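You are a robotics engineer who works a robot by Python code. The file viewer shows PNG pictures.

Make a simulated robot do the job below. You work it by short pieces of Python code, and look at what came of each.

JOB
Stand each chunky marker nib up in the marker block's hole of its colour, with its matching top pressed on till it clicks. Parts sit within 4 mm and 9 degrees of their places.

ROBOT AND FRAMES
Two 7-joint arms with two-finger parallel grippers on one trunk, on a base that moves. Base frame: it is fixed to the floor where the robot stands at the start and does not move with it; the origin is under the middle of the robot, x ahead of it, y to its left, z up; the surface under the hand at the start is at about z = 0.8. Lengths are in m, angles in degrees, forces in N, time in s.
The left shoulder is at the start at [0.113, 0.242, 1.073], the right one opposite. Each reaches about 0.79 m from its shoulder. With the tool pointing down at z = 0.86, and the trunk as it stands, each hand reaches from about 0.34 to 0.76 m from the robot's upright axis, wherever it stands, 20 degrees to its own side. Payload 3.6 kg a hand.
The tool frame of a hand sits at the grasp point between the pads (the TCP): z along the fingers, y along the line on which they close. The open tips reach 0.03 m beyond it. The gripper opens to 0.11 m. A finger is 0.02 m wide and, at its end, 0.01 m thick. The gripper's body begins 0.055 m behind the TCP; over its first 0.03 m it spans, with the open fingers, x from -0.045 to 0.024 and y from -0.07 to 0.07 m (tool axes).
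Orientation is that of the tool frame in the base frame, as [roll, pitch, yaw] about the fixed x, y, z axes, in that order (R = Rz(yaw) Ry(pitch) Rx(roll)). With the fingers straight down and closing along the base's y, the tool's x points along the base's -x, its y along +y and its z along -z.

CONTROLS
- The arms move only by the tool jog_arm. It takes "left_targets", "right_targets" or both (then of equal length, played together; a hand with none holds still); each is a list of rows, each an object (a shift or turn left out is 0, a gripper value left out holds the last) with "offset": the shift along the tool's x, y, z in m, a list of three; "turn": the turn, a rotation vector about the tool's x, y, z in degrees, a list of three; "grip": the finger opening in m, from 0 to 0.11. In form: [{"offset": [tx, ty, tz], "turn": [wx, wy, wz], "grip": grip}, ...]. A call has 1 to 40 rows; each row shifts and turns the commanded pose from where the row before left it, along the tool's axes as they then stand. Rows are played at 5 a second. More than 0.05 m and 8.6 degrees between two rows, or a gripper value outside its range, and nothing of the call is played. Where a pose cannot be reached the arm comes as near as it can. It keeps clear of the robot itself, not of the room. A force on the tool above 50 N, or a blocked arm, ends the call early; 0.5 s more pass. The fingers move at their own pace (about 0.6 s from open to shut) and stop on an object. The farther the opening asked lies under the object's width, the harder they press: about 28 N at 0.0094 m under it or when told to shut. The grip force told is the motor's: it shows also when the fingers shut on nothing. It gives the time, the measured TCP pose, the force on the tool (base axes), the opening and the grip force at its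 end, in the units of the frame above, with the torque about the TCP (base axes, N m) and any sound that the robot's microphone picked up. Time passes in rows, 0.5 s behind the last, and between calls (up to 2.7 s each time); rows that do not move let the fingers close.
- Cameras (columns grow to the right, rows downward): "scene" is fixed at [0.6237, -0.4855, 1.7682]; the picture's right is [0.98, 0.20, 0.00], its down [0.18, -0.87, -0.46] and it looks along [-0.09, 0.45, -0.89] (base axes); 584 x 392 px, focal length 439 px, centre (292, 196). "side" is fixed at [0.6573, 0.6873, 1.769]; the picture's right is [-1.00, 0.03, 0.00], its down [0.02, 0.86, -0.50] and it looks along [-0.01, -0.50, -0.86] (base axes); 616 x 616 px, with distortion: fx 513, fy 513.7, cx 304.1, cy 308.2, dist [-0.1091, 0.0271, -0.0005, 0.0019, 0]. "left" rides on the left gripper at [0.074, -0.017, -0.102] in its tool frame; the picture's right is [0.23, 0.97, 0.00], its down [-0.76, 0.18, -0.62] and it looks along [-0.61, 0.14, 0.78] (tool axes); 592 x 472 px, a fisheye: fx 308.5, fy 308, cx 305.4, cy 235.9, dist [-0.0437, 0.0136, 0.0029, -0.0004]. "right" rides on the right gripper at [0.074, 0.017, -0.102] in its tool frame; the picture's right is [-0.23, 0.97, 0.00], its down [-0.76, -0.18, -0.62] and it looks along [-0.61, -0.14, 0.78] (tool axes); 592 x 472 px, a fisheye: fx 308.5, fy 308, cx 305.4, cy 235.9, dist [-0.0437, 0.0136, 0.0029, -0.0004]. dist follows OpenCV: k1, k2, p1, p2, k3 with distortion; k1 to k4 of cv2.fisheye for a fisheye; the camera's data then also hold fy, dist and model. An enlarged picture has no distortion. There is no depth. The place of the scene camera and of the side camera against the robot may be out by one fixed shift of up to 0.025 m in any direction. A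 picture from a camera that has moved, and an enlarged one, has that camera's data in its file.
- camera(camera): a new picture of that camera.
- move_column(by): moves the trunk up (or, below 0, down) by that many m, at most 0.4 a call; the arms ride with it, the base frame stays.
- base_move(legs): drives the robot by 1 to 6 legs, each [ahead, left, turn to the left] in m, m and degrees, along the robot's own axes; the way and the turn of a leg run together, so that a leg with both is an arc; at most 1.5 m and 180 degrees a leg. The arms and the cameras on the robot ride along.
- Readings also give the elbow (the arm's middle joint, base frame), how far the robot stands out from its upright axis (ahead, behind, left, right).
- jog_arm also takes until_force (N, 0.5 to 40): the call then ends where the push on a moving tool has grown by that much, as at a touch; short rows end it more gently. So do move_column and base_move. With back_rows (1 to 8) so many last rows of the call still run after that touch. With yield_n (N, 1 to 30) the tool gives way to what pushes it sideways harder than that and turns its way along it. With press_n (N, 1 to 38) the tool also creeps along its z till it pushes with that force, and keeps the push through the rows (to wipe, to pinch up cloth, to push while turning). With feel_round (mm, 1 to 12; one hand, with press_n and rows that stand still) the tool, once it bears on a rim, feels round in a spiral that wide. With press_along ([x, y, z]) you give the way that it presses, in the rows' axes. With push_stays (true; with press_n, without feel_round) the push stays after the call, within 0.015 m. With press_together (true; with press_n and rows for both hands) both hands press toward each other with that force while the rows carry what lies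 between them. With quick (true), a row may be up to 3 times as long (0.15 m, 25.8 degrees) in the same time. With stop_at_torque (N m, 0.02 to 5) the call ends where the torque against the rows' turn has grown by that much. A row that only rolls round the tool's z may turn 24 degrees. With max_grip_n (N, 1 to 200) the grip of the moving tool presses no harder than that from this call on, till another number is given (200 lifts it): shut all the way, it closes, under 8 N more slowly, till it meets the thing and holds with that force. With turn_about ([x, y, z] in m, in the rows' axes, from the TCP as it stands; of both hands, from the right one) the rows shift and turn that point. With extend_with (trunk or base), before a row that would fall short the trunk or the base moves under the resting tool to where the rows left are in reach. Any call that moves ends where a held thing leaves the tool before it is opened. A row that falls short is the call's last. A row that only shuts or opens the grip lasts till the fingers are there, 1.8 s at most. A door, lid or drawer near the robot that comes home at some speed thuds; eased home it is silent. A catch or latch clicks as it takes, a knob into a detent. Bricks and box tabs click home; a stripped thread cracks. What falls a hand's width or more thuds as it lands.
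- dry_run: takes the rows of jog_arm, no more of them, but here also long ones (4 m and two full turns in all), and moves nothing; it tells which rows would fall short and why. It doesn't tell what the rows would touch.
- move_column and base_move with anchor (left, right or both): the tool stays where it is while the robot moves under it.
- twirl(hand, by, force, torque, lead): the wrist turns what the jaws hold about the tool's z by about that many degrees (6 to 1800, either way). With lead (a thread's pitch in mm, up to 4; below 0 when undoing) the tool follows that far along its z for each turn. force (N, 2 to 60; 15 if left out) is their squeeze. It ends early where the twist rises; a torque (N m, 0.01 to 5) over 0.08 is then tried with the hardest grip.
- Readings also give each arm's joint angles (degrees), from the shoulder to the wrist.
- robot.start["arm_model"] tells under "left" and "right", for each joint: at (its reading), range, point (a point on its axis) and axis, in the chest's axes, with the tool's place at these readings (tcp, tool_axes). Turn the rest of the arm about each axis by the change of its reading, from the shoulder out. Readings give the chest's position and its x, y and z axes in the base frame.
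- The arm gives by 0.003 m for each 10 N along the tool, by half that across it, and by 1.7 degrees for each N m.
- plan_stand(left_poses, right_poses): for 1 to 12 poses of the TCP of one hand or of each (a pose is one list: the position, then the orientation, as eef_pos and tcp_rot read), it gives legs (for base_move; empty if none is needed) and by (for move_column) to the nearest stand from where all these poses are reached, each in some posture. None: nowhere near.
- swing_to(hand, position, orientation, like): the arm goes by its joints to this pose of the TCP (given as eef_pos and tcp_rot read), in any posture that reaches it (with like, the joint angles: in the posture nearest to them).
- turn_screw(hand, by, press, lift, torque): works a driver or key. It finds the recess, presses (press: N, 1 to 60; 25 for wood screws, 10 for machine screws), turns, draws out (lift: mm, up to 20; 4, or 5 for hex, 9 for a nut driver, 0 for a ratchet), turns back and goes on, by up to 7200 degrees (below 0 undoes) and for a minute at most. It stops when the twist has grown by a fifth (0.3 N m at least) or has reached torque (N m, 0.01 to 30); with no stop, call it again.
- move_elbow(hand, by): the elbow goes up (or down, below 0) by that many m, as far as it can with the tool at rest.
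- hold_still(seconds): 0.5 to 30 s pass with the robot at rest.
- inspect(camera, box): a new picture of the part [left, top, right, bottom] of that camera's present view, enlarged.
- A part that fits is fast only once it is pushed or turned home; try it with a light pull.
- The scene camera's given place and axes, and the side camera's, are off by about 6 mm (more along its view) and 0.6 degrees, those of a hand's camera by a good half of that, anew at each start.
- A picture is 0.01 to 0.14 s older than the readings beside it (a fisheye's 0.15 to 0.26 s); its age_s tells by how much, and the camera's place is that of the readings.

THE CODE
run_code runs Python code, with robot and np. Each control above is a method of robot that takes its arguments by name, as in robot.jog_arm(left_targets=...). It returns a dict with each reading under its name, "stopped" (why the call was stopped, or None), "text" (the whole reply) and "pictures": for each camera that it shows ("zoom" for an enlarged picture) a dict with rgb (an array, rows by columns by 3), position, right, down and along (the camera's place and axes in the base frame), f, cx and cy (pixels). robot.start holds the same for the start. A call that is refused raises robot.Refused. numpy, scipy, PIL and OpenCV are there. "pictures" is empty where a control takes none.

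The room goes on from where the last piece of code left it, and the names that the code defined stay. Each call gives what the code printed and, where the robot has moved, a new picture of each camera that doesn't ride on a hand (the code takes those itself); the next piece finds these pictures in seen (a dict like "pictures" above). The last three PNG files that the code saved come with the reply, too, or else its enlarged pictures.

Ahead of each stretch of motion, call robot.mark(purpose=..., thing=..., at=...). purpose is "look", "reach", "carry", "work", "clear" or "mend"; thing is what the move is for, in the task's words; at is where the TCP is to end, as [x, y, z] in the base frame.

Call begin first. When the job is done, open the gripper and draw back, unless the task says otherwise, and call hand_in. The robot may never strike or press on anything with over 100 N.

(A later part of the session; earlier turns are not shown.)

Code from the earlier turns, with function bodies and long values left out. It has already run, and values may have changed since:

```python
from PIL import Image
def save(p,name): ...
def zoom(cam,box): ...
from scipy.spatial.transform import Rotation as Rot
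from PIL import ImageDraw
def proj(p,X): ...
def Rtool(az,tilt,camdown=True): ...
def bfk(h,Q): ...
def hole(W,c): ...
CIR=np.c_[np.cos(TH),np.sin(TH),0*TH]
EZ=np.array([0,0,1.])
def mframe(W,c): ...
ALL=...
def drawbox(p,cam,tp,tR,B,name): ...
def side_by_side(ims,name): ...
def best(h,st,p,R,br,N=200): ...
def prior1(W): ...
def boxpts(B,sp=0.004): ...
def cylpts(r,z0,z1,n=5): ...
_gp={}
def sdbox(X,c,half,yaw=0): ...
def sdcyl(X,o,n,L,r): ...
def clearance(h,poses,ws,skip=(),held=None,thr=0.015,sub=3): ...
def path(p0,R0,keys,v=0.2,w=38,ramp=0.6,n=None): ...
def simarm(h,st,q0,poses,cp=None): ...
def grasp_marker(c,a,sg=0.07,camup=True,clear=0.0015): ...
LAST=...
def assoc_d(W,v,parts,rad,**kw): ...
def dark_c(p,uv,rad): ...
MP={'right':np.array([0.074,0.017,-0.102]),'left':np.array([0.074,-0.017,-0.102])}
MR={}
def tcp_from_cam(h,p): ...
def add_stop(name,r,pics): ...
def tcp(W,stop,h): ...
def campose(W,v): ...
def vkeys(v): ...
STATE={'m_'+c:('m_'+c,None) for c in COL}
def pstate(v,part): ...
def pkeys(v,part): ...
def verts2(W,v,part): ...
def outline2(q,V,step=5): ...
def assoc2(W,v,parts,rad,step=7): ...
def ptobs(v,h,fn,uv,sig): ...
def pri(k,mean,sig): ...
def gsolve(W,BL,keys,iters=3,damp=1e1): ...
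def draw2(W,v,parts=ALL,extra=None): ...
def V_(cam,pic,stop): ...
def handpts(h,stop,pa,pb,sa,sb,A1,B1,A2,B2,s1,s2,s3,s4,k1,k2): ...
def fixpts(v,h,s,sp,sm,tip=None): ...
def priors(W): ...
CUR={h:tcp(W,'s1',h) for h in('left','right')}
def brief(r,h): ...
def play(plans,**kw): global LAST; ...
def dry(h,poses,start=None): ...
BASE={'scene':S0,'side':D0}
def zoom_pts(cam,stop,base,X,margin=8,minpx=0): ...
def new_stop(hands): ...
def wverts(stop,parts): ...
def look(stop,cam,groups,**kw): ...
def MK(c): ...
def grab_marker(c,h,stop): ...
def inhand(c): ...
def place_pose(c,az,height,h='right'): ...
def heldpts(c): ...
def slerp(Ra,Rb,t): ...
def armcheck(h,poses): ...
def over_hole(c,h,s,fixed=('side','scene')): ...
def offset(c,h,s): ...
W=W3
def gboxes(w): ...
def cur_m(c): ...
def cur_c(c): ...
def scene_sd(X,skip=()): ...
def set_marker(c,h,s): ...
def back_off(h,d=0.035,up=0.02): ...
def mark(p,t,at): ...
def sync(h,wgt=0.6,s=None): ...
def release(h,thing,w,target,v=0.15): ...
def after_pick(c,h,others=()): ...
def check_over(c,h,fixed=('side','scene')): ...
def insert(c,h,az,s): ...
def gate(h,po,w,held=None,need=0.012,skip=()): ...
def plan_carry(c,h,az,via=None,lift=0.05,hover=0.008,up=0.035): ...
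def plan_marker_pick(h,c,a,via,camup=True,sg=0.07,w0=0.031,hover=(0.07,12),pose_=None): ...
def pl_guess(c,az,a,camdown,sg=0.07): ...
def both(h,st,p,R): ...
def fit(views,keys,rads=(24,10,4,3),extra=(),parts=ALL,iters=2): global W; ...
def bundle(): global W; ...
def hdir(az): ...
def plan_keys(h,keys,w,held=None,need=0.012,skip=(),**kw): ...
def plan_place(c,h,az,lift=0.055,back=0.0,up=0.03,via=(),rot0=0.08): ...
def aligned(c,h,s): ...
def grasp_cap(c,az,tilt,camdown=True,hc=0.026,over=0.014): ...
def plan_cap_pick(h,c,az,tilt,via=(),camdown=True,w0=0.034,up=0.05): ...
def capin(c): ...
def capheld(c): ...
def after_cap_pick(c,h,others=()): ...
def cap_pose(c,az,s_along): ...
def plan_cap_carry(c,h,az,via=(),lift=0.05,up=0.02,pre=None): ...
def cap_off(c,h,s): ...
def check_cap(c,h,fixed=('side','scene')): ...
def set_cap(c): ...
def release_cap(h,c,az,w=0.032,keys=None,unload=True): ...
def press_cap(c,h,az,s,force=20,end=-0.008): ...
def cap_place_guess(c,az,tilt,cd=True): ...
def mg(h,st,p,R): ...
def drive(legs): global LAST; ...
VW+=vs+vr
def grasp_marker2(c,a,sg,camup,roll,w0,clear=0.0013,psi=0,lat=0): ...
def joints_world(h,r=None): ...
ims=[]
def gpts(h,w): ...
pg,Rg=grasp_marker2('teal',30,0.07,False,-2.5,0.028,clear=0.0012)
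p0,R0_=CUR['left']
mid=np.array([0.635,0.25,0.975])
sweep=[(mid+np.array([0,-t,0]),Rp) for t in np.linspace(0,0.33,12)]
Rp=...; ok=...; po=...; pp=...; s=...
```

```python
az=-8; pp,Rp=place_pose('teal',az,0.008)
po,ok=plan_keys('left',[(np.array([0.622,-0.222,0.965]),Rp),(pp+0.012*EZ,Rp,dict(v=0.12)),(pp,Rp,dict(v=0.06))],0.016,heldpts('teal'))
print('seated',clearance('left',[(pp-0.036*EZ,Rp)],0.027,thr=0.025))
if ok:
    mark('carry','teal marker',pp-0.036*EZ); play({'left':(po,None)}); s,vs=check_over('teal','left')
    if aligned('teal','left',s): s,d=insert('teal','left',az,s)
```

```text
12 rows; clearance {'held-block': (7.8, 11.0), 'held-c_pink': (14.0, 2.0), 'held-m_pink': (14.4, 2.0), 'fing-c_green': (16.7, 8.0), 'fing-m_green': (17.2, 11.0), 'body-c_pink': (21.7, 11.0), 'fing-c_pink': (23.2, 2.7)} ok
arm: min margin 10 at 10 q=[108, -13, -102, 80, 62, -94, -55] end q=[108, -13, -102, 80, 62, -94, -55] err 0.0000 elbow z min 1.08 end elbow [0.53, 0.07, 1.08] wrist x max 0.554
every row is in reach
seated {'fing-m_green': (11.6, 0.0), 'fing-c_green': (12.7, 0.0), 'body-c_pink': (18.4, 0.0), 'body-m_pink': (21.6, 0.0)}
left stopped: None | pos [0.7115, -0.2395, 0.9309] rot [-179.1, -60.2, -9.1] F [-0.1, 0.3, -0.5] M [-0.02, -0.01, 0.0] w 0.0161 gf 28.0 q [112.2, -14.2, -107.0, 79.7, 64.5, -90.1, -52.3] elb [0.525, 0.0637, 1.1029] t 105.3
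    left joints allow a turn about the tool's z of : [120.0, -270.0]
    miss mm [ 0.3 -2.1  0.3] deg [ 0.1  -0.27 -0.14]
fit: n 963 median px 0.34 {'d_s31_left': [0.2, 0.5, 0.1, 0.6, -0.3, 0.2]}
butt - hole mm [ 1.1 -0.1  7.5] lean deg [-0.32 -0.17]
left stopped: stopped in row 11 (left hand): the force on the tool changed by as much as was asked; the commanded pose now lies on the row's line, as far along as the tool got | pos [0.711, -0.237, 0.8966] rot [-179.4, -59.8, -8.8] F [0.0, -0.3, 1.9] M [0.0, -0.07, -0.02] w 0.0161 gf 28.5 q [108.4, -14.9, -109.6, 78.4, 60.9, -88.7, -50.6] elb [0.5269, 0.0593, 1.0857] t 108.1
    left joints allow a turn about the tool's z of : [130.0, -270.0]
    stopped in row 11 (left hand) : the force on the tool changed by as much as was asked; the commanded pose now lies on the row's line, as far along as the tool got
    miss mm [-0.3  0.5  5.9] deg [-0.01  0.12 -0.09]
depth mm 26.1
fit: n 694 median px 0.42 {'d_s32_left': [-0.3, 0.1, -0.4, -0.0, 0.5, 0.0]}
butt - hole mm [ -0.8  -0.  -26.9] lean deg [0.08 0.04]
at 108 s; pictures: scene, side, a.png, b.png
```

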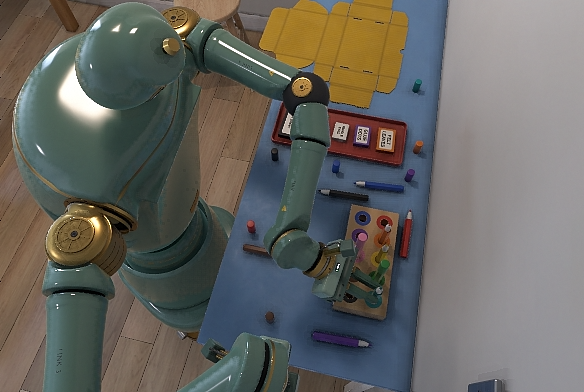

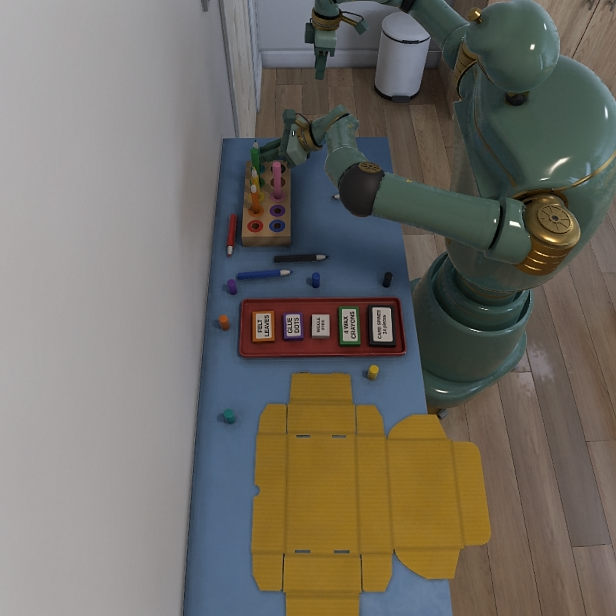

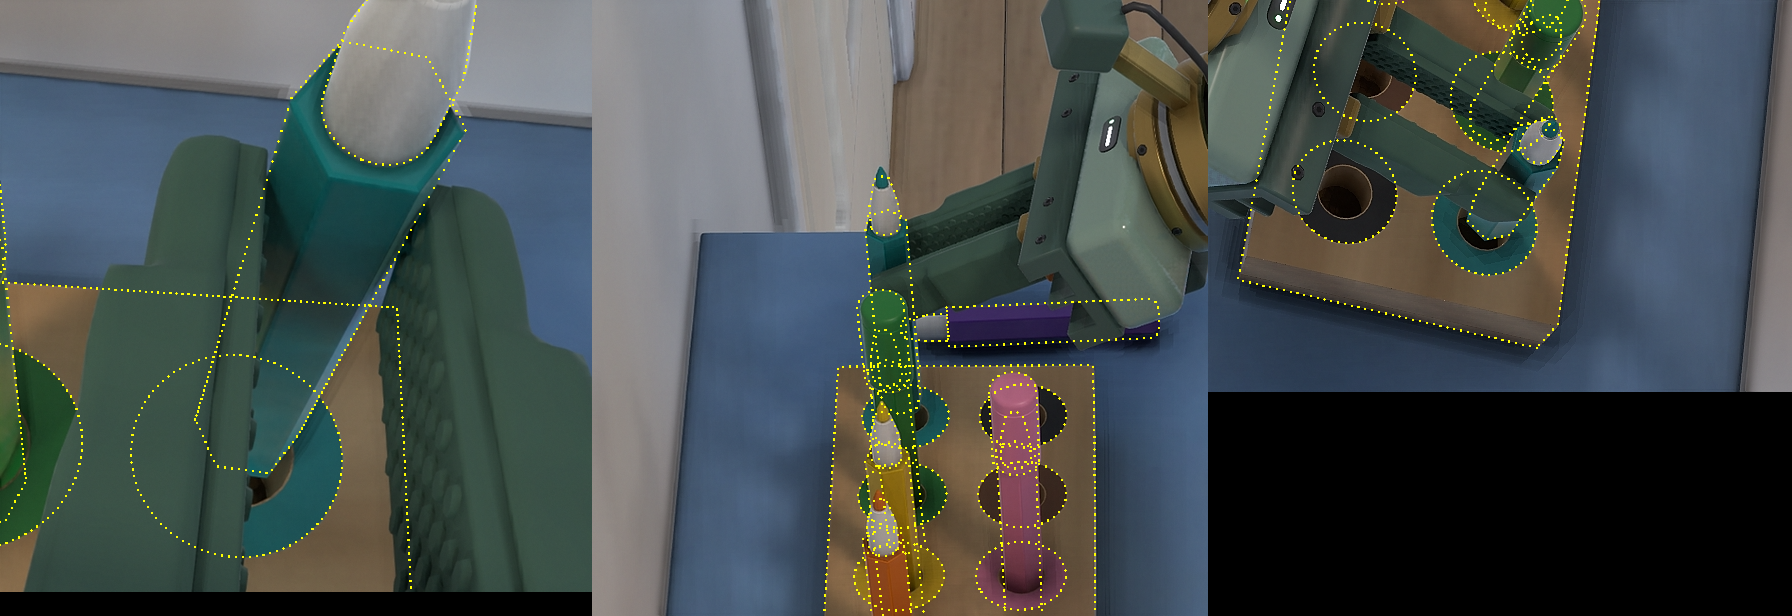

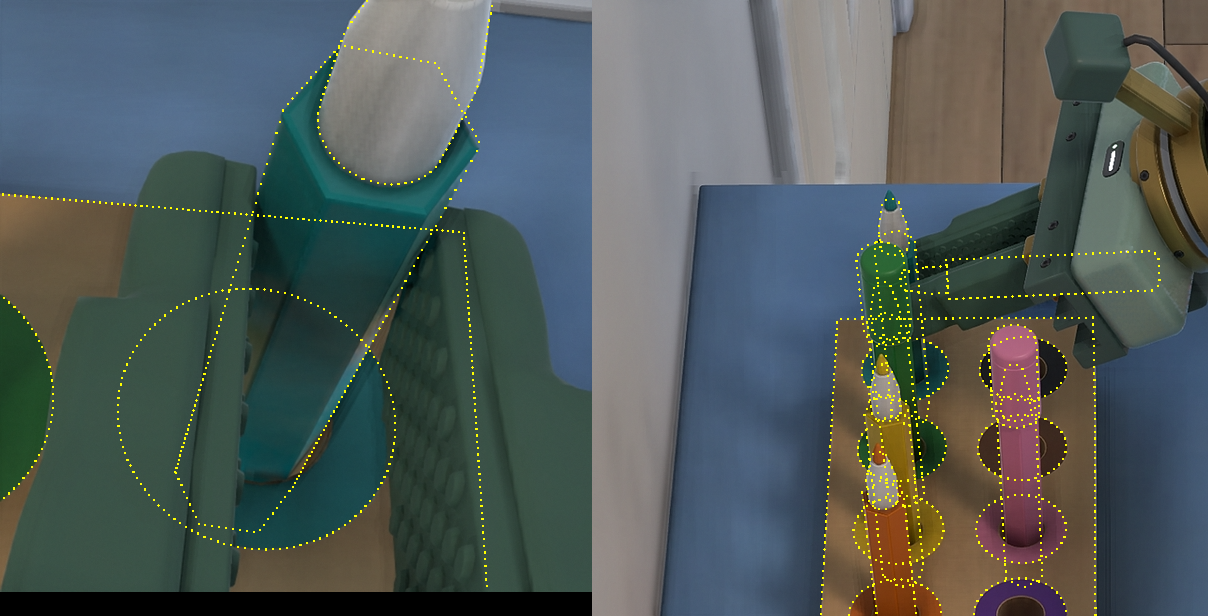

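```python
set_marker('teal','left',s)
def red_pose(roll=-11,lat=0.004,psi=3,w0=0.026,clear=0.0003): return grasp_marker2('red',0,0.1067,False,roll,w0,clear=clear,psi=psi,lat=lat)
pg,Rg=red_pose(); o,Rm=mframe(W,'red')
print(pg.round(4),Rg.round(2),clearance('left',[(pg,Rg)],0.026,thr=0.03),'neck axis in tool',(Rg.T@(o+0.1*Rm[:,2]-pg)).round(4))
print('closed finger lowest',(gpts('left',0.011)['fing']@Rg.T+pg)[:,2].min()-W['zt'][0])
st=(0.119,-0.075,0.3)
print('pick',best('left',st,pg,Rg,-1),best('left',st,pg+[-0.015,0,0.06],Rg,-1))
for az in (-30,-45,-60):
    R=Rtool(az,90,False); p=hole(W,'red')+EZ*(0.1067-0.028)-R[:,2]*0.026; print(az,best('left',st,p,R,-1),clearance('left',[(p,R)],0.026,thr=0.035))
p0,R0_=CUR['left']; pb=back_off('left',0.095,0.04)
po=path(p0,R0_,[(pb,R0_,dict(v=0.16,ramp=0.4))]); gate('left',po,0.027)
cur=CUR['left']; CUR['left']=(pb,R0_)
hov=pg+np.array([-0.008,0,0.035])
keys=[(np.array([0.64,-0.04,0.95]),slerp(R0_,Rg,0.5)),(pg+np.array([-0.03,0.01,0.08]),Rg),(hov,Rg,dict(v=0.1))]
po2=path(pb,R0_,keys); gate('left',po2,0.026); CUR['left']=cur; print(armcheck('left',po+po2)); print(dry('left',(po+po2)[:40]))
```

```text
[ 0.7888 -0.0151  0.834 ] [[-0.02  0.98  0.19]
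 [ 1.    0.02  0.  ]
 [ 0.    0.19 -0.98]] {'fing-table': (0.3, 0.0), 'fing-m_red': (2.4, 0.0), 'fing-block': (4.5, 0.0), 'body-wall': (6.8, 0.0), 'fing-wall': (22.5, 0.0)} neck axis in tool [-0.0069  0.0036  0.028 ]
closed finger lowest 0.001731067465324032
pick  31 [99, 8, -90, 57, 105, -95, -10] ez 1.04  34 [106, 11, -90, 64, 113, -101, -4] ez 1.08
-30  30 [101, 31, -116, 114, -10, -71, -43] ez 1.04 {'fing-m_orange': (15.3, 0.0), 'body-block': (33.7, 0.0)}
-45  34 [98, 38, -110, 110, -36, -42, -41] ez 1.03 {'fing-m_orange': (20.3, 0.0), 'body-c_blue': (32.2, 0.0)}
-60  44 [80, 42, -85, 100, -116, -9, 11] ez 0.97 {'fing-m_orange': (26.4, 0.0)}
6 rows; clearance {'fing-m_teal': (4.7, 0.0), 'fing-m_green': (11.7, 0.0), 'fing-c_green': (14.9, 0.0), 'body-c_pink': (18.6, 0.0), 'body-m_pink': (22.3, 0.0)} ok
20 rows; clearance {'fing-block': (5.6, 19.0), 'fing-c_pink': (14.1, 4.3), 'body-wall': (14.8, 19.0), 'fing-m_pink': (17.1, 4.3)} ok
arm: min margin 8 at 0 q=[108, -15, -108, 79, 61, -91, -50] end q=[99, 9, -83, 61, 106, -104, -6] err 0.0000 elbow z min 1.05 end elbow [0.54, 0.19, 1.05] wrist x max 0.745
every row is in reach
at 108 s; pictures: scene, side
```

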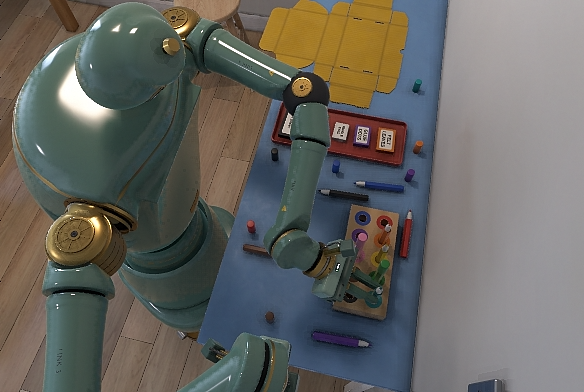

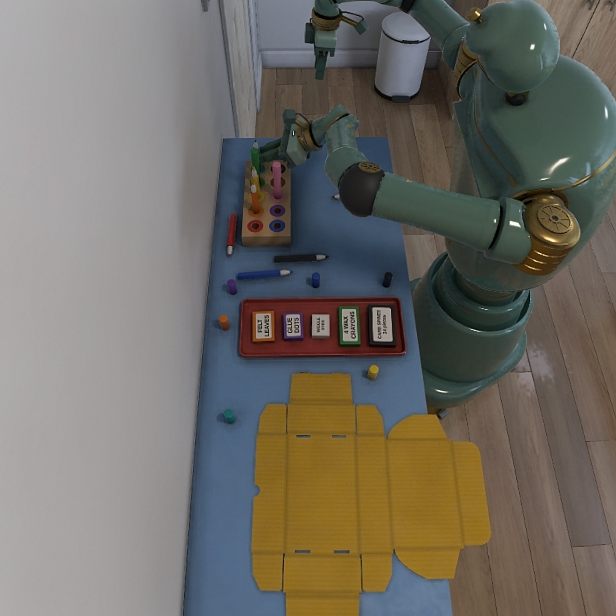

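```python
r=release('left','teal marker',0.026,pb,v=0.16); sync('left')
R0_=CUR['left'][1]
keys=[(np.array([0.625,-0.04,0.955]),slerp(R0_,Rg,0.5)),(pg+np.array([-0.03,0.012,0.08]),Rg),(hov+[0,0.004,0],Rg,dict(v=0.1))]
po,ok=plan_keys('left',keys,0.026)
if ok:
    mark('reach','red marker',pg); play({'left':(po,None)})
    s=new_stop(['left']); save(BASE['left'],'b.png')
    vs=look(s,'left',[MK('red'),[('ring','red'),('ring','blue')],[('block',0)],MK('black')],margin=20)
    BL=fit(vs,[f'd_{s}_left'],parts=[p for p in ALL if p[0] in('ring','block') or p[1] in('red','black','blue')])
    v2=look(s,'scene',[MK('red')],minpx=66)
    side_by_side([draw2(W,v) for v in vs[:2]+v2],'a.png')
```

```text
release {'fing-m_teal': (4.2, 1.0)}
left stopped: None | pos [0.6164, -0.2232, 0.9361] rot [-179.7, -59.8, -8.2] F [-0.2, -0.2, 0.2] M [0.01, 0.0, -0.01] w 0.0265 gf 0.1 q [114.5, -13.3, -104.6, 100.1, 75.6, -111.8, -31.7] elb [0.5247, 0.0652, 1.1168] t 110.1
    left joints allow a turn about the tool's z of : [140.0, -260.0]
    miss mm [-0.8  1.1  0.7] deg [-0.16  0.14  0.25]
sync left [-1.   1.4  0.2] [-0.14  0.13  0.16]
20 rows; clearance {'fing-block': (9.6, 19.0), 'body-wall': (14.9, 19.0), 'fing-c_pink': (22.1, 4.3)} ok
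arm: min margin 10 at 0 q=[114, -13, -104, 100, 76, -113, -31] end q=[102, 10, -88, 62, 109, -100, -7] err 0.0000 elbow z min 1.06 end elbow [0.54, 0.19, 1.06] wrist x max 0.745
every row is in reach
left stopped: None | pos [0.781, -0.0115, 0.8687] rot [169.2, 0.1, 91.5] F [0.3, 0.5, 0.5] M [-0.01, 0.02, 0.0] w 0.0265 gf 0.0 q [104.2, 10.3, -92.7, 61.9, 111.2, -96.6, -7.1] elb [0.5426, 0.192, 1.0707] t 114.5
    left joints allow a turn about the tool's z of : [170.0, -200.0]
    miss mm [ 0.2 -0.4 -0.3] deg [-0.1   0.2   0.37]
fit: n 528 median px 0.54 {'d_s34_left': [0.0, -0.0, -0.1, 0.4, 0.1, 0.7]}
at 115 s; pictures: scene, side, b.png, a.png
```

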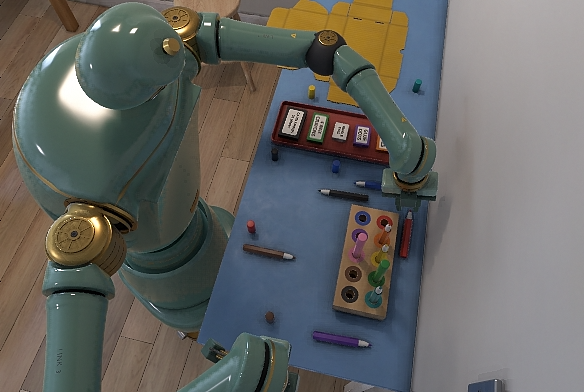

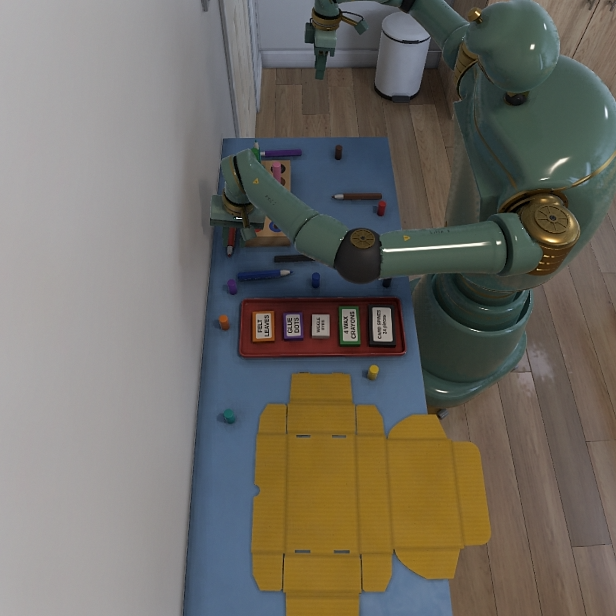

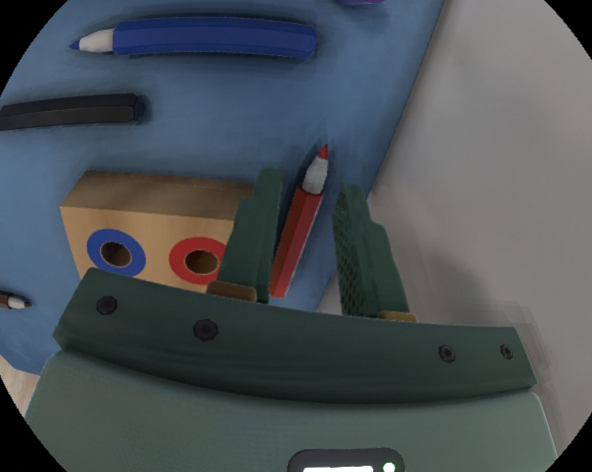

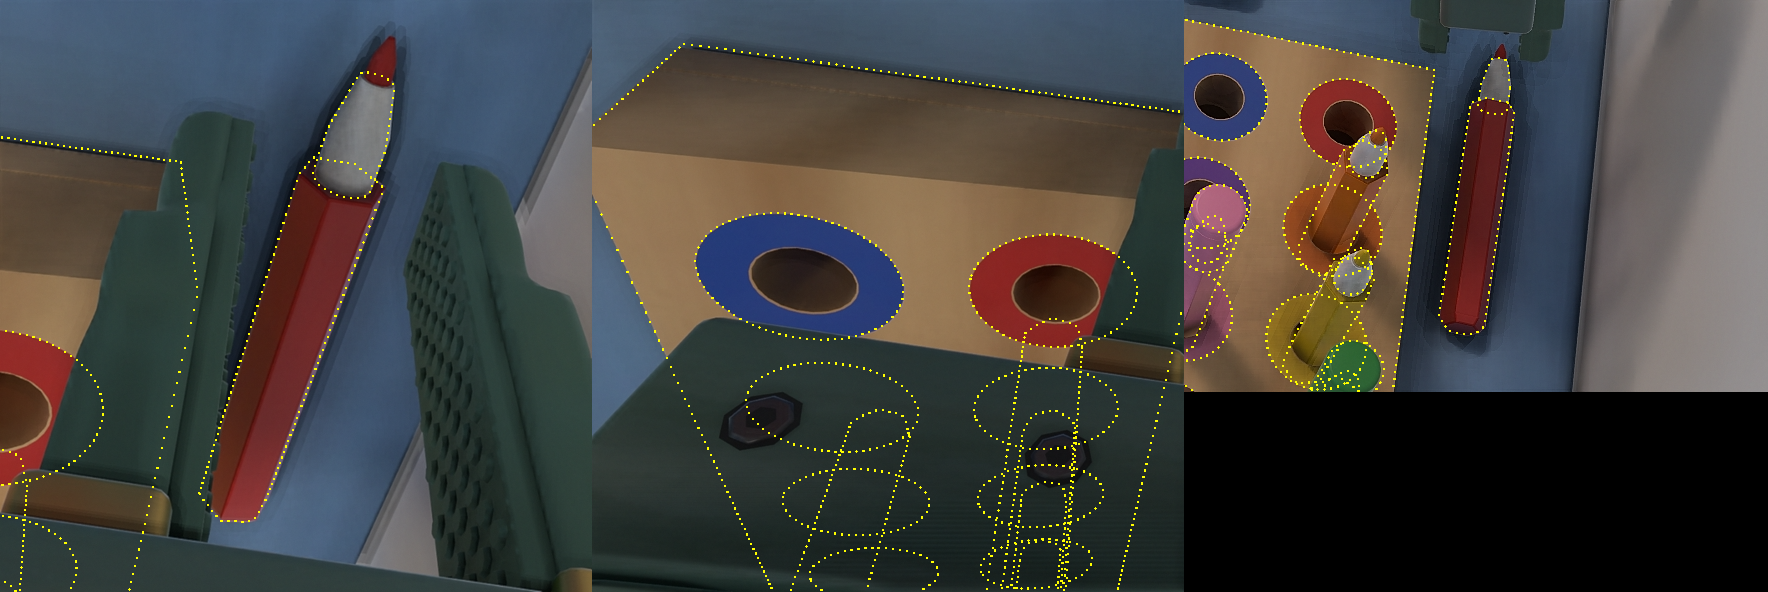

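```python
VW+=vs; CUR['left']=tcp(W,s,'left'); p0,R0_=CUR['left']
pg,Rg=red_pose(clear=0.0005)
po=[(pg+np.array([-0.008*t**1.0,0.003*t,0.035*t]),Rg) for t in (0.87,0.74,0.6,0.47,0.34,0.22,0.12,0.05,0.0)]
if gate('left',po,0.026,need=0.002):
    r=play({'left':(po,None)},until_force=4)
    s=new_stop(['left']); vs=look(s,'left',[[('neck','red')],MK('red'),[('ring','red'),('ring','blue')],MK('blue')],margin=30)
    fit(vs,[f'd_{s}_left'],parts=[p for p in ALL if p[0] in('ring','block') or p[1] in('red','black','blue')])
    p,R=tcp(W,s,'left'); o,Rm=mframe(W,'red'); print('shoulder in tool',(R.T@(o+0.0948*Rm[:,2]-p)).round(4),clearance('left',[(p,R)],0.026,thr=0.02))
    side_by_side([draw2(W,v) for v in vs[:1]+look(s,'scene',[[('neck','red')]],minpx=66)+look(s,'side',[[('neck','red')]],minpx=103)],'a.png')
```

```text
9 rows; clearance {'fing-table': (0.5, 8.0), 'fing-m_red': (2.4, 8.0), 'fing-block': (4.5, 8.0), 'body-wall': (6.9, 8.0), 'fing-wall': (22.5, 8.0)} ok
left stopped: None | pos [0.7891, -0.0153, 0.834] rot [169.2, 0.1, 90.9] F [-1.0, 0.1, -0.6] M [0.02, 0.03, 0.0] w 0.0265 gf 0.1 q [100.3, 7.8, -92.5, 56.5, 107.2, -92.9, -11.5] elb [0.5409, 0.1811, 1.0465] t 116.7
    left joints allow a turn about the tool's z of : [160.0, -190.0]
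    miss mm [ 0.3 -0.2 -0.2] deg [-0.1   0.2  -0.23]
fit: n 608 median px 0.75 {'d_s35_left': [-0.4, 0.4, 0.4, 0.2, 0.6, 0.3]}
shoulder in tool [-0.012   0.0038  0.0285] {'fing-table': (0.7, 0.0), 'fing-m_red': (2.1, 0.0), 'fing-block': (4.6, 0.0), 'body-wall': (7.1, 0.0)}
at 117 s; pictures: scene, side, a.png
```

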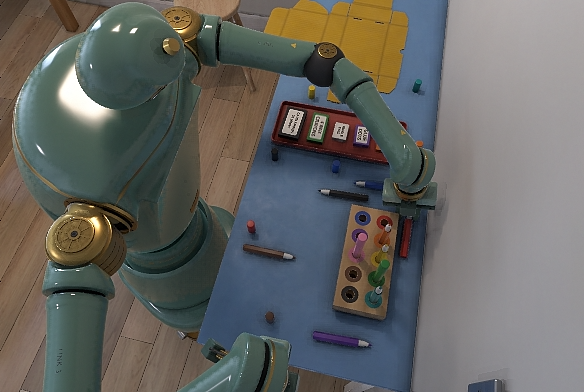

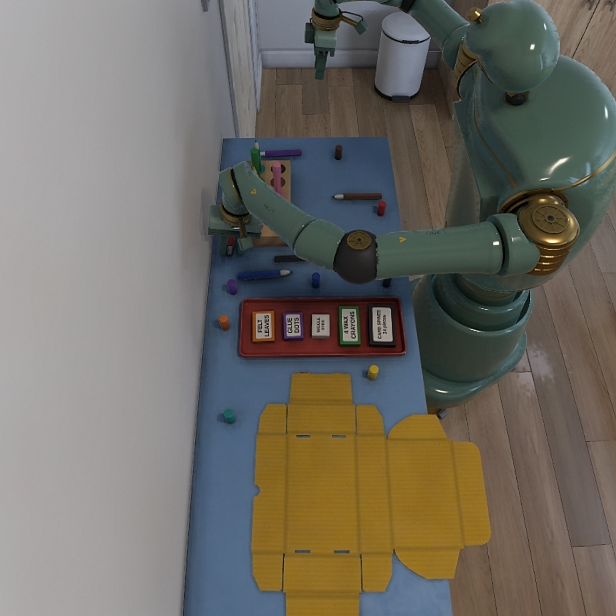

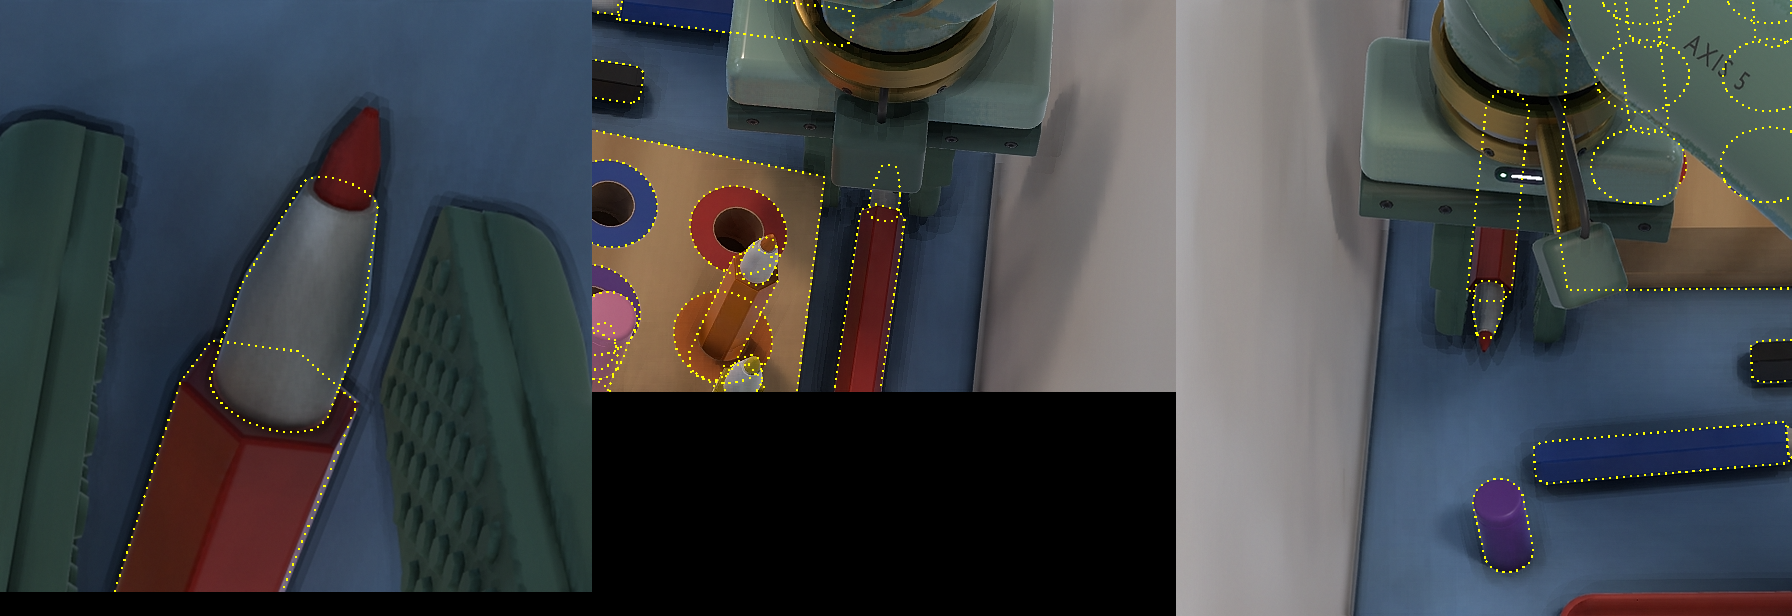

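```python
p0,R0_=CUR['left']; dz=np.array([0,-0.0003,-0.0018])
po=[(p0+dz*0.5,R0_),(p0+dz,R0_),(p0+dz,R0_),(p0+dz,R0_)]
r=play({'left':(po,[0.020,0.0155,None,0.0])})
s=new_stop(['left']); grab_marker('red','left',s); o,Rm=inhand('red')
n=Rm[:,2].copy(); neck=o+0.1*n; neck[1]=0; neck[2]-=0.0007; n2=np.array([n[0],0,n[2]]); n2/=np.linalg.norm(n2)
Rm2=Rot.align_vectors([n2],[n])[0].as_matrix()@Rm; W['h_red']=np.r_[neck-0.1*n2,Rot.from_matrix(Rm2).as_rotvec()]
vs=look(s,'left',[[('neck','red')],MK('red'),[('ring','red'),('ring','blue')],MK('blue')],margin=30)+look(s,'scene',[MK('red')],minpx=66)+look(s,'side',[[('neck','red')]],minpx=103)
fit(vs,[f'd_{s}_left','h_red'],parts=[p for p in ALL if p[0] in('ring','block') or p[1] in('red','black','blue')])
o,Rm=inhand('red'); print('butt',o.round(4),'axis',Rm[:,2].round(3),'neck',(o+0.1*Rm[:,2]).round(4))
side_by_side([draw2(W,v) for v in vs[:1]+vs[-2:]],'a.png')
```

```text
left stopped: None | pos [0.7887, -0.0147, 0.8327] rot [169.0, 0.1, 90.9] F [1.1, -1.4, 1.2] M [-0.02, -0.01, -0.01] w 0.0102 gf 27.9 q [100.1, 7.9, -92.5, 56.6, 106.8, -92.5, -11.5] elb [0.5431, 0.1813, 1.0484] t 118.1
    left joints allow a turn about the tool's z of : [160.0, -190.0]
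    miss mm [-0.1  0.7  0.3] deg [-0.1  -0.   -0.23]
fit: n 890 median px 0.46 {'d_s36_left': [0.5, -1.2, -0.4, 0.2, -0.1, 1.6]}
butt [-0.1067 -0.0002  0.0242] axis [1.    0.001 0.01 ] neck [-0.0067 -0.0001  0.0252]
at 118 s; pictures: scene, side, a.png
```

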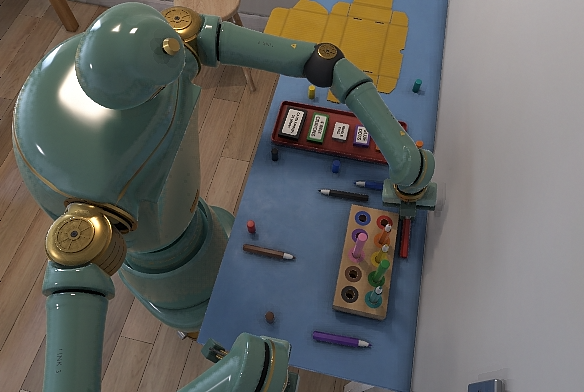

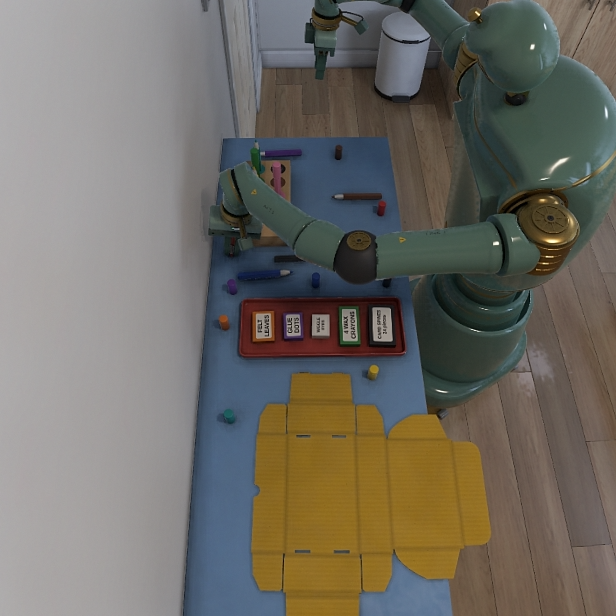

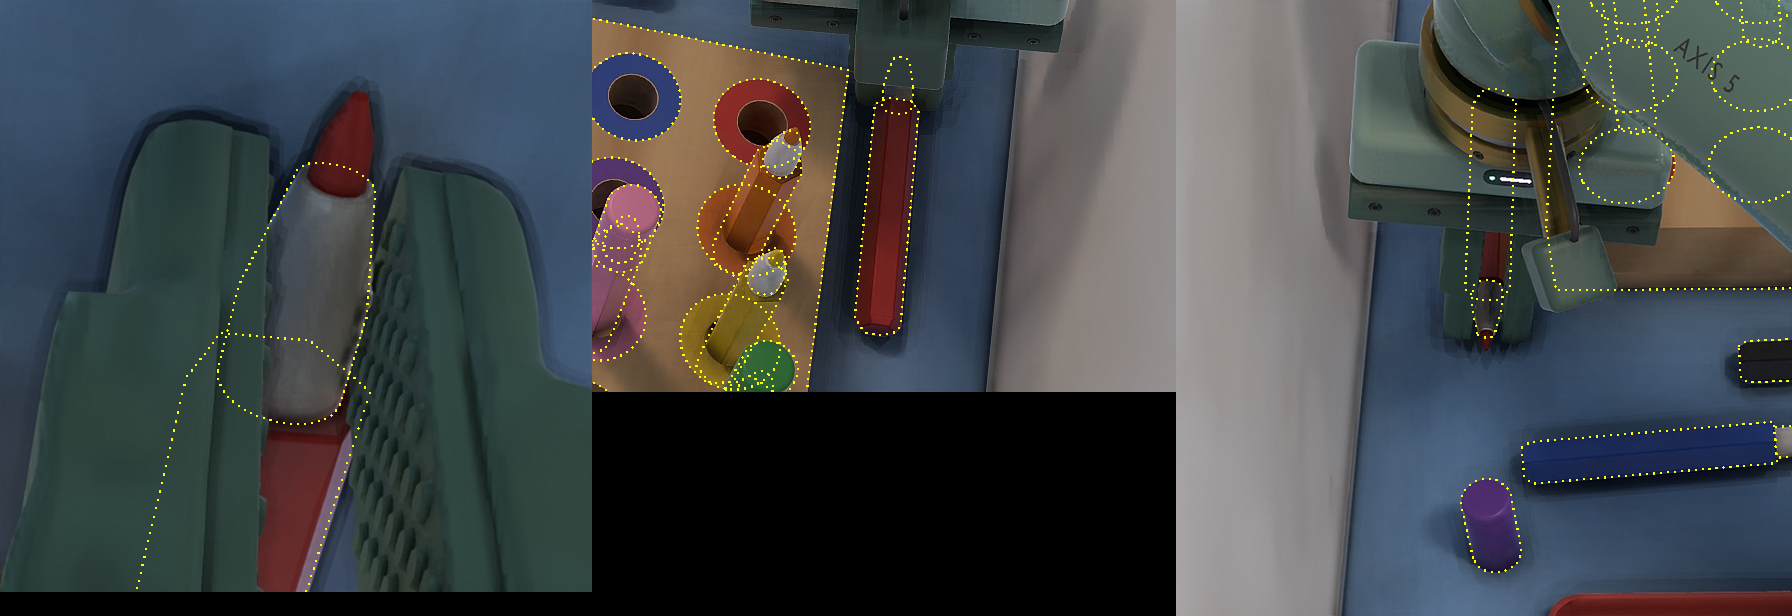

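```python
sync('left',s=s); p0,R0_=CUR['left']
po=path(p0,R0_,[(p0+np.array([-0.008,0.006,0.045]),R0_,dict(v=0.08,ramp=0.4))])
if gate('left',po,0.0102,held=heldpts('red'),need=0.004):
    mark('carry','red marker',hole(W,'red')+np.array([-0.021,0.015,0.0787])); r=play({'left':(po,None)})
    s=new_stop(['left'])
    vs=look(s,'left',[[('neck','red')],MK('red'),[('ring','red'),('ring','blue')],MK('blue')],margin=30)+look(s,'scene',[MK('red')],minpx=66)+look(s,'side',[[('neck','red')]],minpx=103)
    fit(vs,[f'd_{s}_left','h_red'],parts=[p for p in ALL if p[0] in('ring','block') or p[1] in('red','black','blue')])
    o,Rm=inhand('red'); print('butt',o.round(4),'axis',Rm[:,2].round(3),'neck',(o+0.1*Rm[:,2]).round(4))
    side_by_side([draw2(W,v) for v in vs[:1]+vs[-2:]],'a.png')
    sync('left',s=s); p0,R0_=CUR['left']; az=-35; pp,Rp=place_pose('red',az,0.008); print(Rot.from_matrix(R0_.T@Rp).as_rotvec(degrees=True))
    keys=[(p0+np.array([-0.035,0.045,0.05]),slerp(R0_,Rp,0.08),dict(v=0.12)),(pp+np.array([-0.005,0.02,0.025]),Rp),(pp,Rp,dict(v=0.06))]
    po,ok=plan_keys('left',keys,0.0102,heldpts('red'))
```

```text
sync left [ 0.2 -0.3 -0.8] [-0.12 -0.01 -0.14]
5 rows; clearance {'held-table': (2.6, 0.0), 'fing-table': (3.4, 0.0), 'fing-block': (4.8, 0.0), 'body-wall': (7.4, 0.0), 'held-block': (11.1, 2.7)} ok
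left stopped: None | pos [0.7801, -0.008, 0.8788] rot [169.0, 0.0, 90.9] F [0.4, -0.5, 0.0] M [0.0, -0.02, 0.01] w 0.0103 gf 27.5 q [104.5, 10.9, -91.3, 62.5, 111.5, -98.3, -7.0] elb [0.5395, 0.1974, 1.0721] t 119.6
    left joints allow a turn about the tool's z of : [170.0, -200.0]
    miss mm [-0.8  1.6  1.9] deg [ 0.07  0.   -0.14]
fit: n 995 median px 0.43 {'d_s37_left': [1.2, -0.1, -1.2, 0.4, -1.1, 1.3]}
butt [-0.1072 -0.0002  0.025 ] axis [1.    0.002 0.007] neck [-0.0072 -0.      0.0257]
sync left [-0.1  0.8  0.4] [ 0.1  -0.05 -0.08]
[-87.58619257  38.00293849  95.94530912]
26 rows; clearance {'held-block': (7.8, 25.0), 'held-m_orange': (14.6, 2.3), 'fing-block': (16.1, 0.0), 'body-wall': (17.2, 0.0)} ok
arm: min margin 22 at 18 q=[110, 36, -113, 122, 12, -74, -38] end q=[107, 34, -117, 116, -13, -62, -43] err 0.0000 elbow z min 1.07 end elbow [0.5, 0.32, 1.07] wrist x max 0.742
every row is in reach
at 120 s; pictures: scene, side, a.png
```

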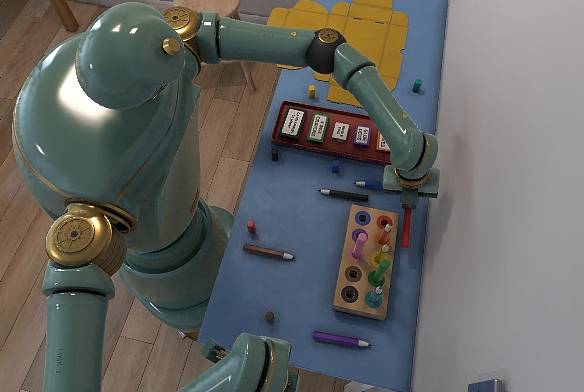

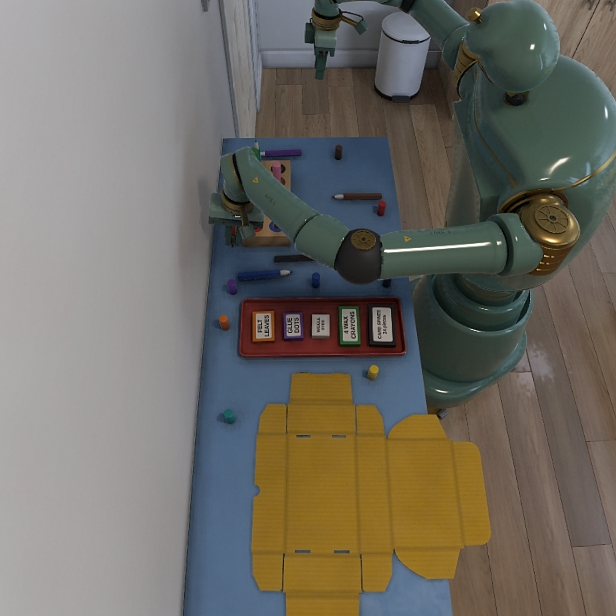

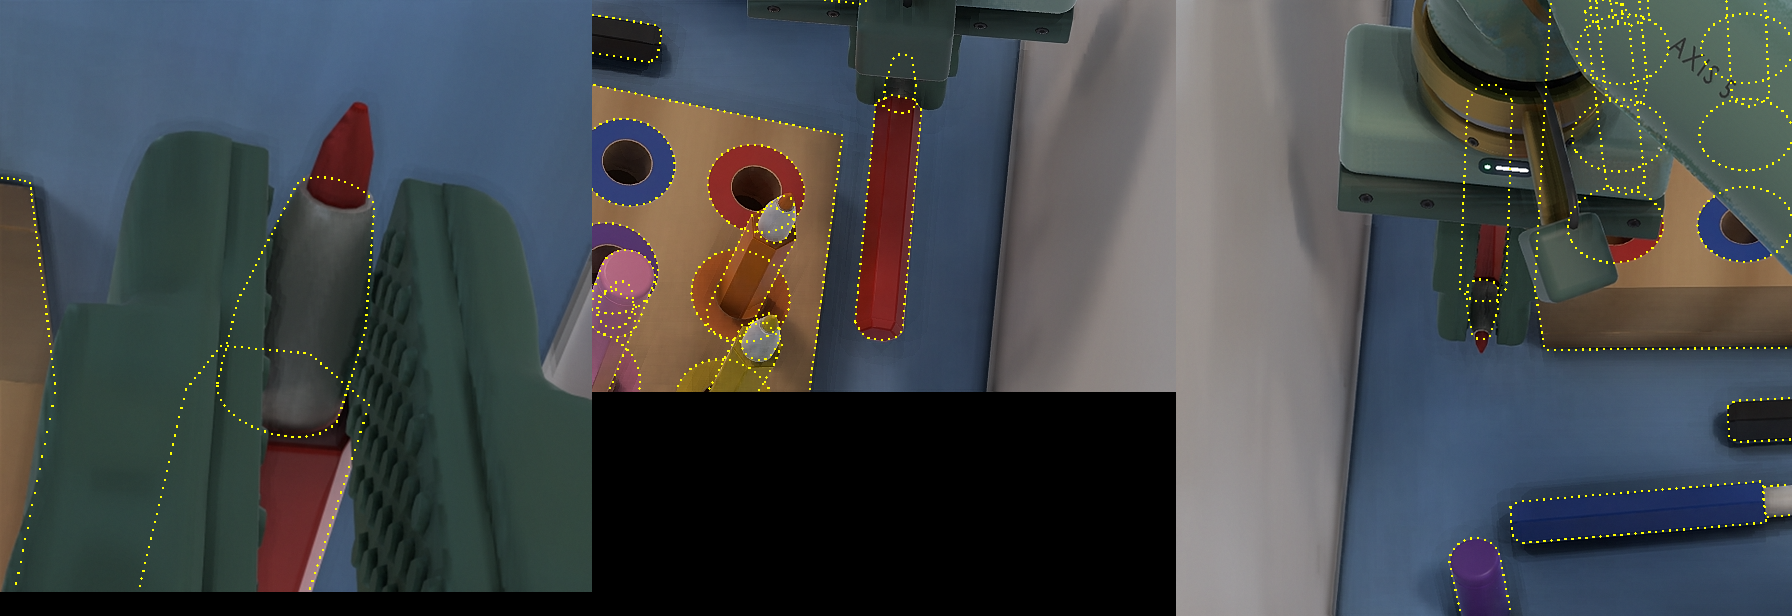

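```python
keys=[(p0+np.array([-0.025,0.055,0.05]),slerp(R0_,Rp,0.06),dict(v=0.12)),(pp+np.array([-0.005,0.02,0.025]),Rp),(pp,Rp,dict(v=0.06))]
po,ok=plan_keys('left',keys,0.0102,heldpts('red'))
def check_over(c,h,fixed=('side','scene'),loose=0.006):
    s=new_stop([h]); vs=over_hole(c,h,s,fixed); k='h_'+c
    fit(vs,[f'd_{s}_{h}',k],extra=[pri(k,W[k].copy(),[loose/15]*3+[loose]*3)],parts=[p for p in ALL if p[0] in('ring','block') or p[1]==c or not STATE[('c_' if p[0]=='cap' else 'm_')+p[1]][0].startswith('p')]); offset(c,h,s)
    side_by_side([draw2(W,vs[0])]+[draw2(W,v) for v in vs[-len(fixed):]],'a.png'); return s,vs
if ok:
    play({'left':(po,None)}); s,vs=check_over('red','left',loose=0.02)
```

```text
26 rows; clearance {'held-block': (7.8, 25.0), 'fing-block': (16.5, 0.0), 'body-wall': (16.6, 0.0), 'held-m_orange': (22.4, 2.0)} ok
arm: min margin 22 at 18 q=[109, 36, -111, 122, 12, -74, -39] end q=[106, 34, -116, 116, -13, -61, -44] err 0.0000 elbow z min 1.07 end elbow [0.5, 0.32, 1.07] wrist x max 0.742
every row is in reach
left stopped: None | pos [0.718, -0.0464, 0.9542] rot [79.7, -89.8, 65.4] F [0.4, -0.1, 0.1] M [-0.01, 0.03, -0.01] w 0.0103 gf 27.7 q [109.3, 33.3, -118.9, 116.0, -12.9, -62.3, -40.6] elb [0.5016, 0.3182, 1.0833] t 125.2
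    left joints allow a turn about the tool's z of : [160.0, -350.0]
    miss mm [ 1.1 -0.1 -0.2] deg [0.12 0.33 0.1 ]
fit: n 678 median px 0.31 {'d_s38_left': [-0.3, -0.1, 0.0, -0.1, 0.2, -0.1]}
butt - hole mm [-0.8  0.7  7.8] lean deg [0.13 0.31]
at 125 s; pictures: scene, side, a.png
```

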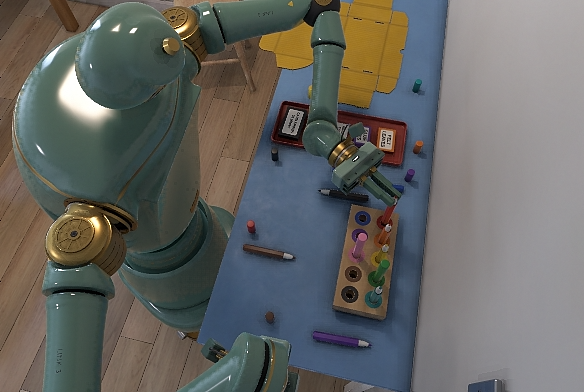

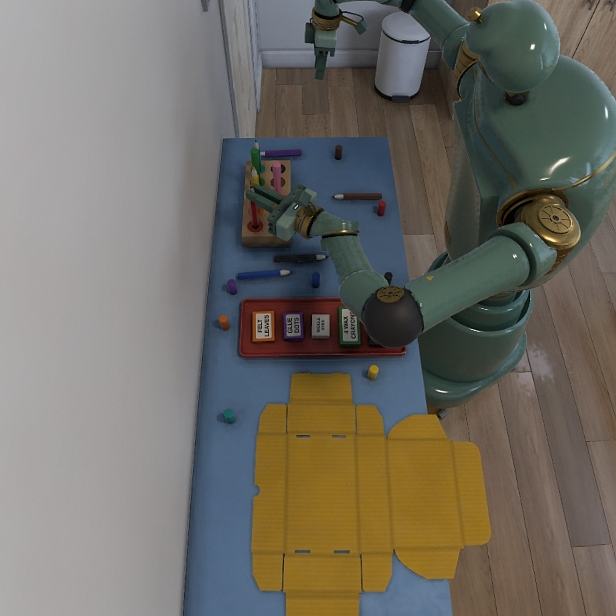

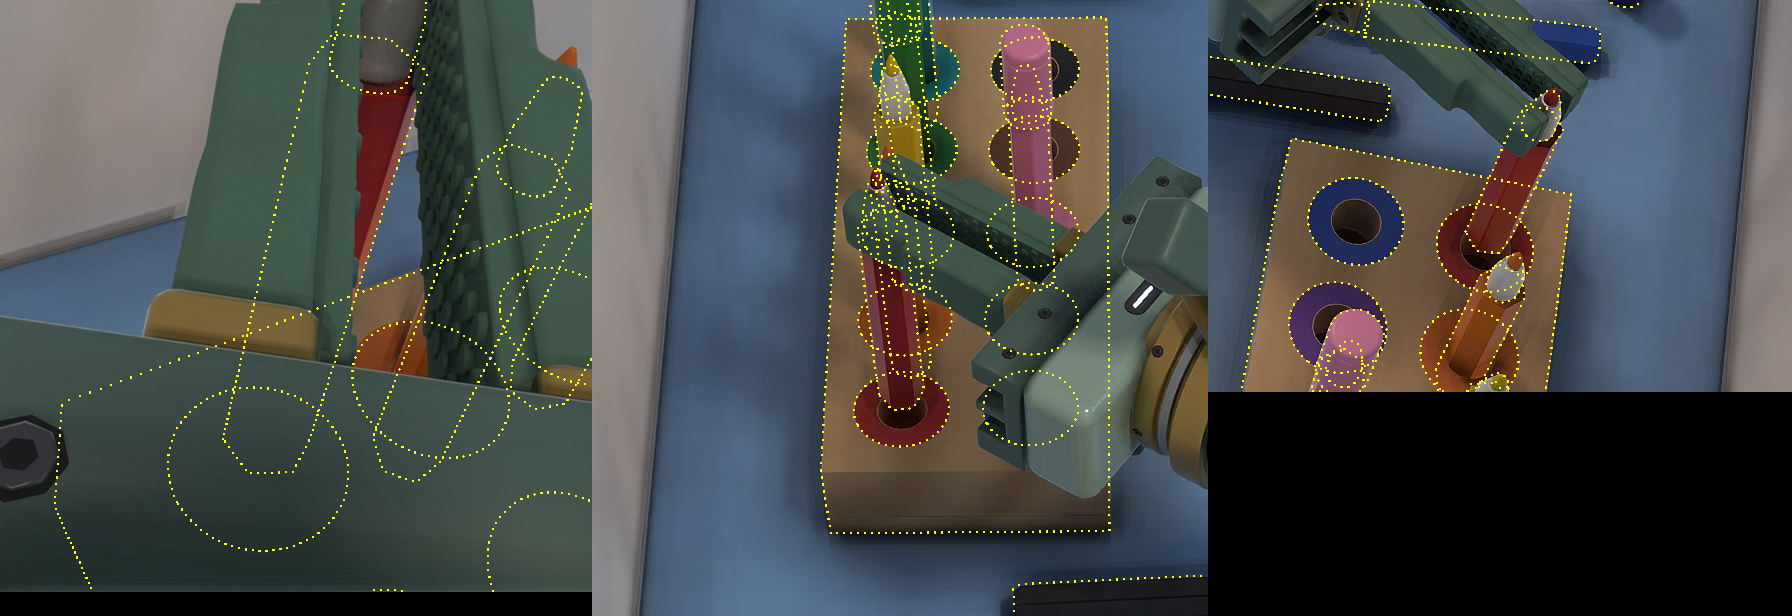

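```python
s,d=insert('red','left',az,s)
if d>0.025:
    set_marker('red','left',s)
    r=release('left','red marker',0.029,back_off('left',0.035,0.012)); s=sync('left')
    po,gr,ok=plan_marker_pick('left','blue',30,[],camup=True,w0=0.029,hover=(0.06,33),pose_=grasp_marker('blue',30,camup=True,clear=0.0013))
    if ok:
        mark('reach','blue marker',po[-1][0]); r=play({'left':(po,gr)})
        s,vs=after_pick('blue','left',[[('cap','purple')],[('block',0)]]); sync('left',s=s)
        p0,R0_=CUR['left']; pp,Rp=place_pose('blue',-25,0.008); print(Rot.from_matrix(R0_.T@Rp).as_rotvec(degrees=True))
```

```text
left stopped: stopped in row 11 (left hand): the force on the tool changed by as much as was asked; the commanded pose now lies on the row's line, as far along as the tool got | pos [0.7185, -0.0468, 0.9173] rot [-19.3, -89.6, 164.2] F [-1.0, 0.4, 1.7] M [0.0, -0.07, 0.01] w 0.0103 gf 27.8 q [103.4, 32.1, -119.1, 112.3, -18.9, -63.3, -38.6] elb [0.505, 0.3119, 1.056] t 128.1
    left joints allow a turn about the tool's z of : [160.0, -360.0]
    stopped in row 11 (left hand) : the force on the tool changed by as much as was asked; the commanded pose now lies on the row's line, as far along as the tool got
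    miss mm [0.4 0.4 2.8] deg [-0.24 -0.35 -0.1 ]
depth mm 29.2
fit: n 547 median px 0.45 {'d_s39_left': [-0.1, -0.3, 0.3, -0.8, 0.1, -0.3]}
butt - hole mm [  0.9   0.2 -28.3] lean deg [-0.45  0.3 ]
release {'fing-m_red': (5.9, 0.0)}
left stopped: None | pos [0.6891, -0.0291, 0.9302] rot [-23.7, -89.6, 168.6] F [0.0, 1.0, 0.2] M [0.01, 0.01, 0.02] w 0.029 gf 0.0 q [104.4, 37.6, -119.6, 120.7, -17.9, -65.7, -41.1] elb [0.4916, 0.3391, 1.0599] t 129.6
    left joints allow a turn about the tool's z of : [160.0, -360.0]
    miss mm [-0.3 -2.   0.6] deg [-0.21 -0.36 -0.1 ]
sync left [ 0.7 -1.3  0.2] [-0.17 -0.44 -0.12]
18 rows; clearance {'fing-table': (1.2, 15.0), 'fing-m_black': (4.3, 15.0), 'fing-m_blue': (5.8, 15.3)} ok
arm: min margin 18 at 4 q=[112, 37, -116, 126, 25, -73, -51] end q=[114, 29, -115, 109, 80, -79, -62] err 0.0000 elbow z min 1.06 end elbow [0.51, 0.29, 1.11] wrist x max 0.598
every row is in reach
left stopped: None | pos [0.693, 0.0495, 0.8318] rot [180.0, -30.0, 4.6] F [-0.3, -0.3, 0.5] M [-0.01, 0.03, 0.0] w 0.0163 gf 28.2 q [118.9, 26.7, -121.9, 109.1, 80.6, -73.2, -61.2] elb [0.5143, 0.2857, 1.1274] t 133.7
    left joints allow a turn about the tool's z of : [110.0, -230.0]
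    miss mm [ 0.5  1.5 -0.1] deg [-0.   -0.    0.03]
fit: n 970 median px 0.38 {'d_s41_left': [-0.8, -0.6, -0.6, 0.7, 0.3, 0.1]}
in hand: butt [0.0613 0.0003 0.0631] moved mm [ 1.1 -1.1 -0.4] axis [-0.862 -0.006 -0.507] hex x [ 0.    1.   -0.01]
sync left [-0.5  0.8 -0.4] [-0.05  0.03  0.02]
[ -39.82956689  -29.22984624 -151.61479799]
at 134 s; pictures: scene, side, b.png, a.png
```

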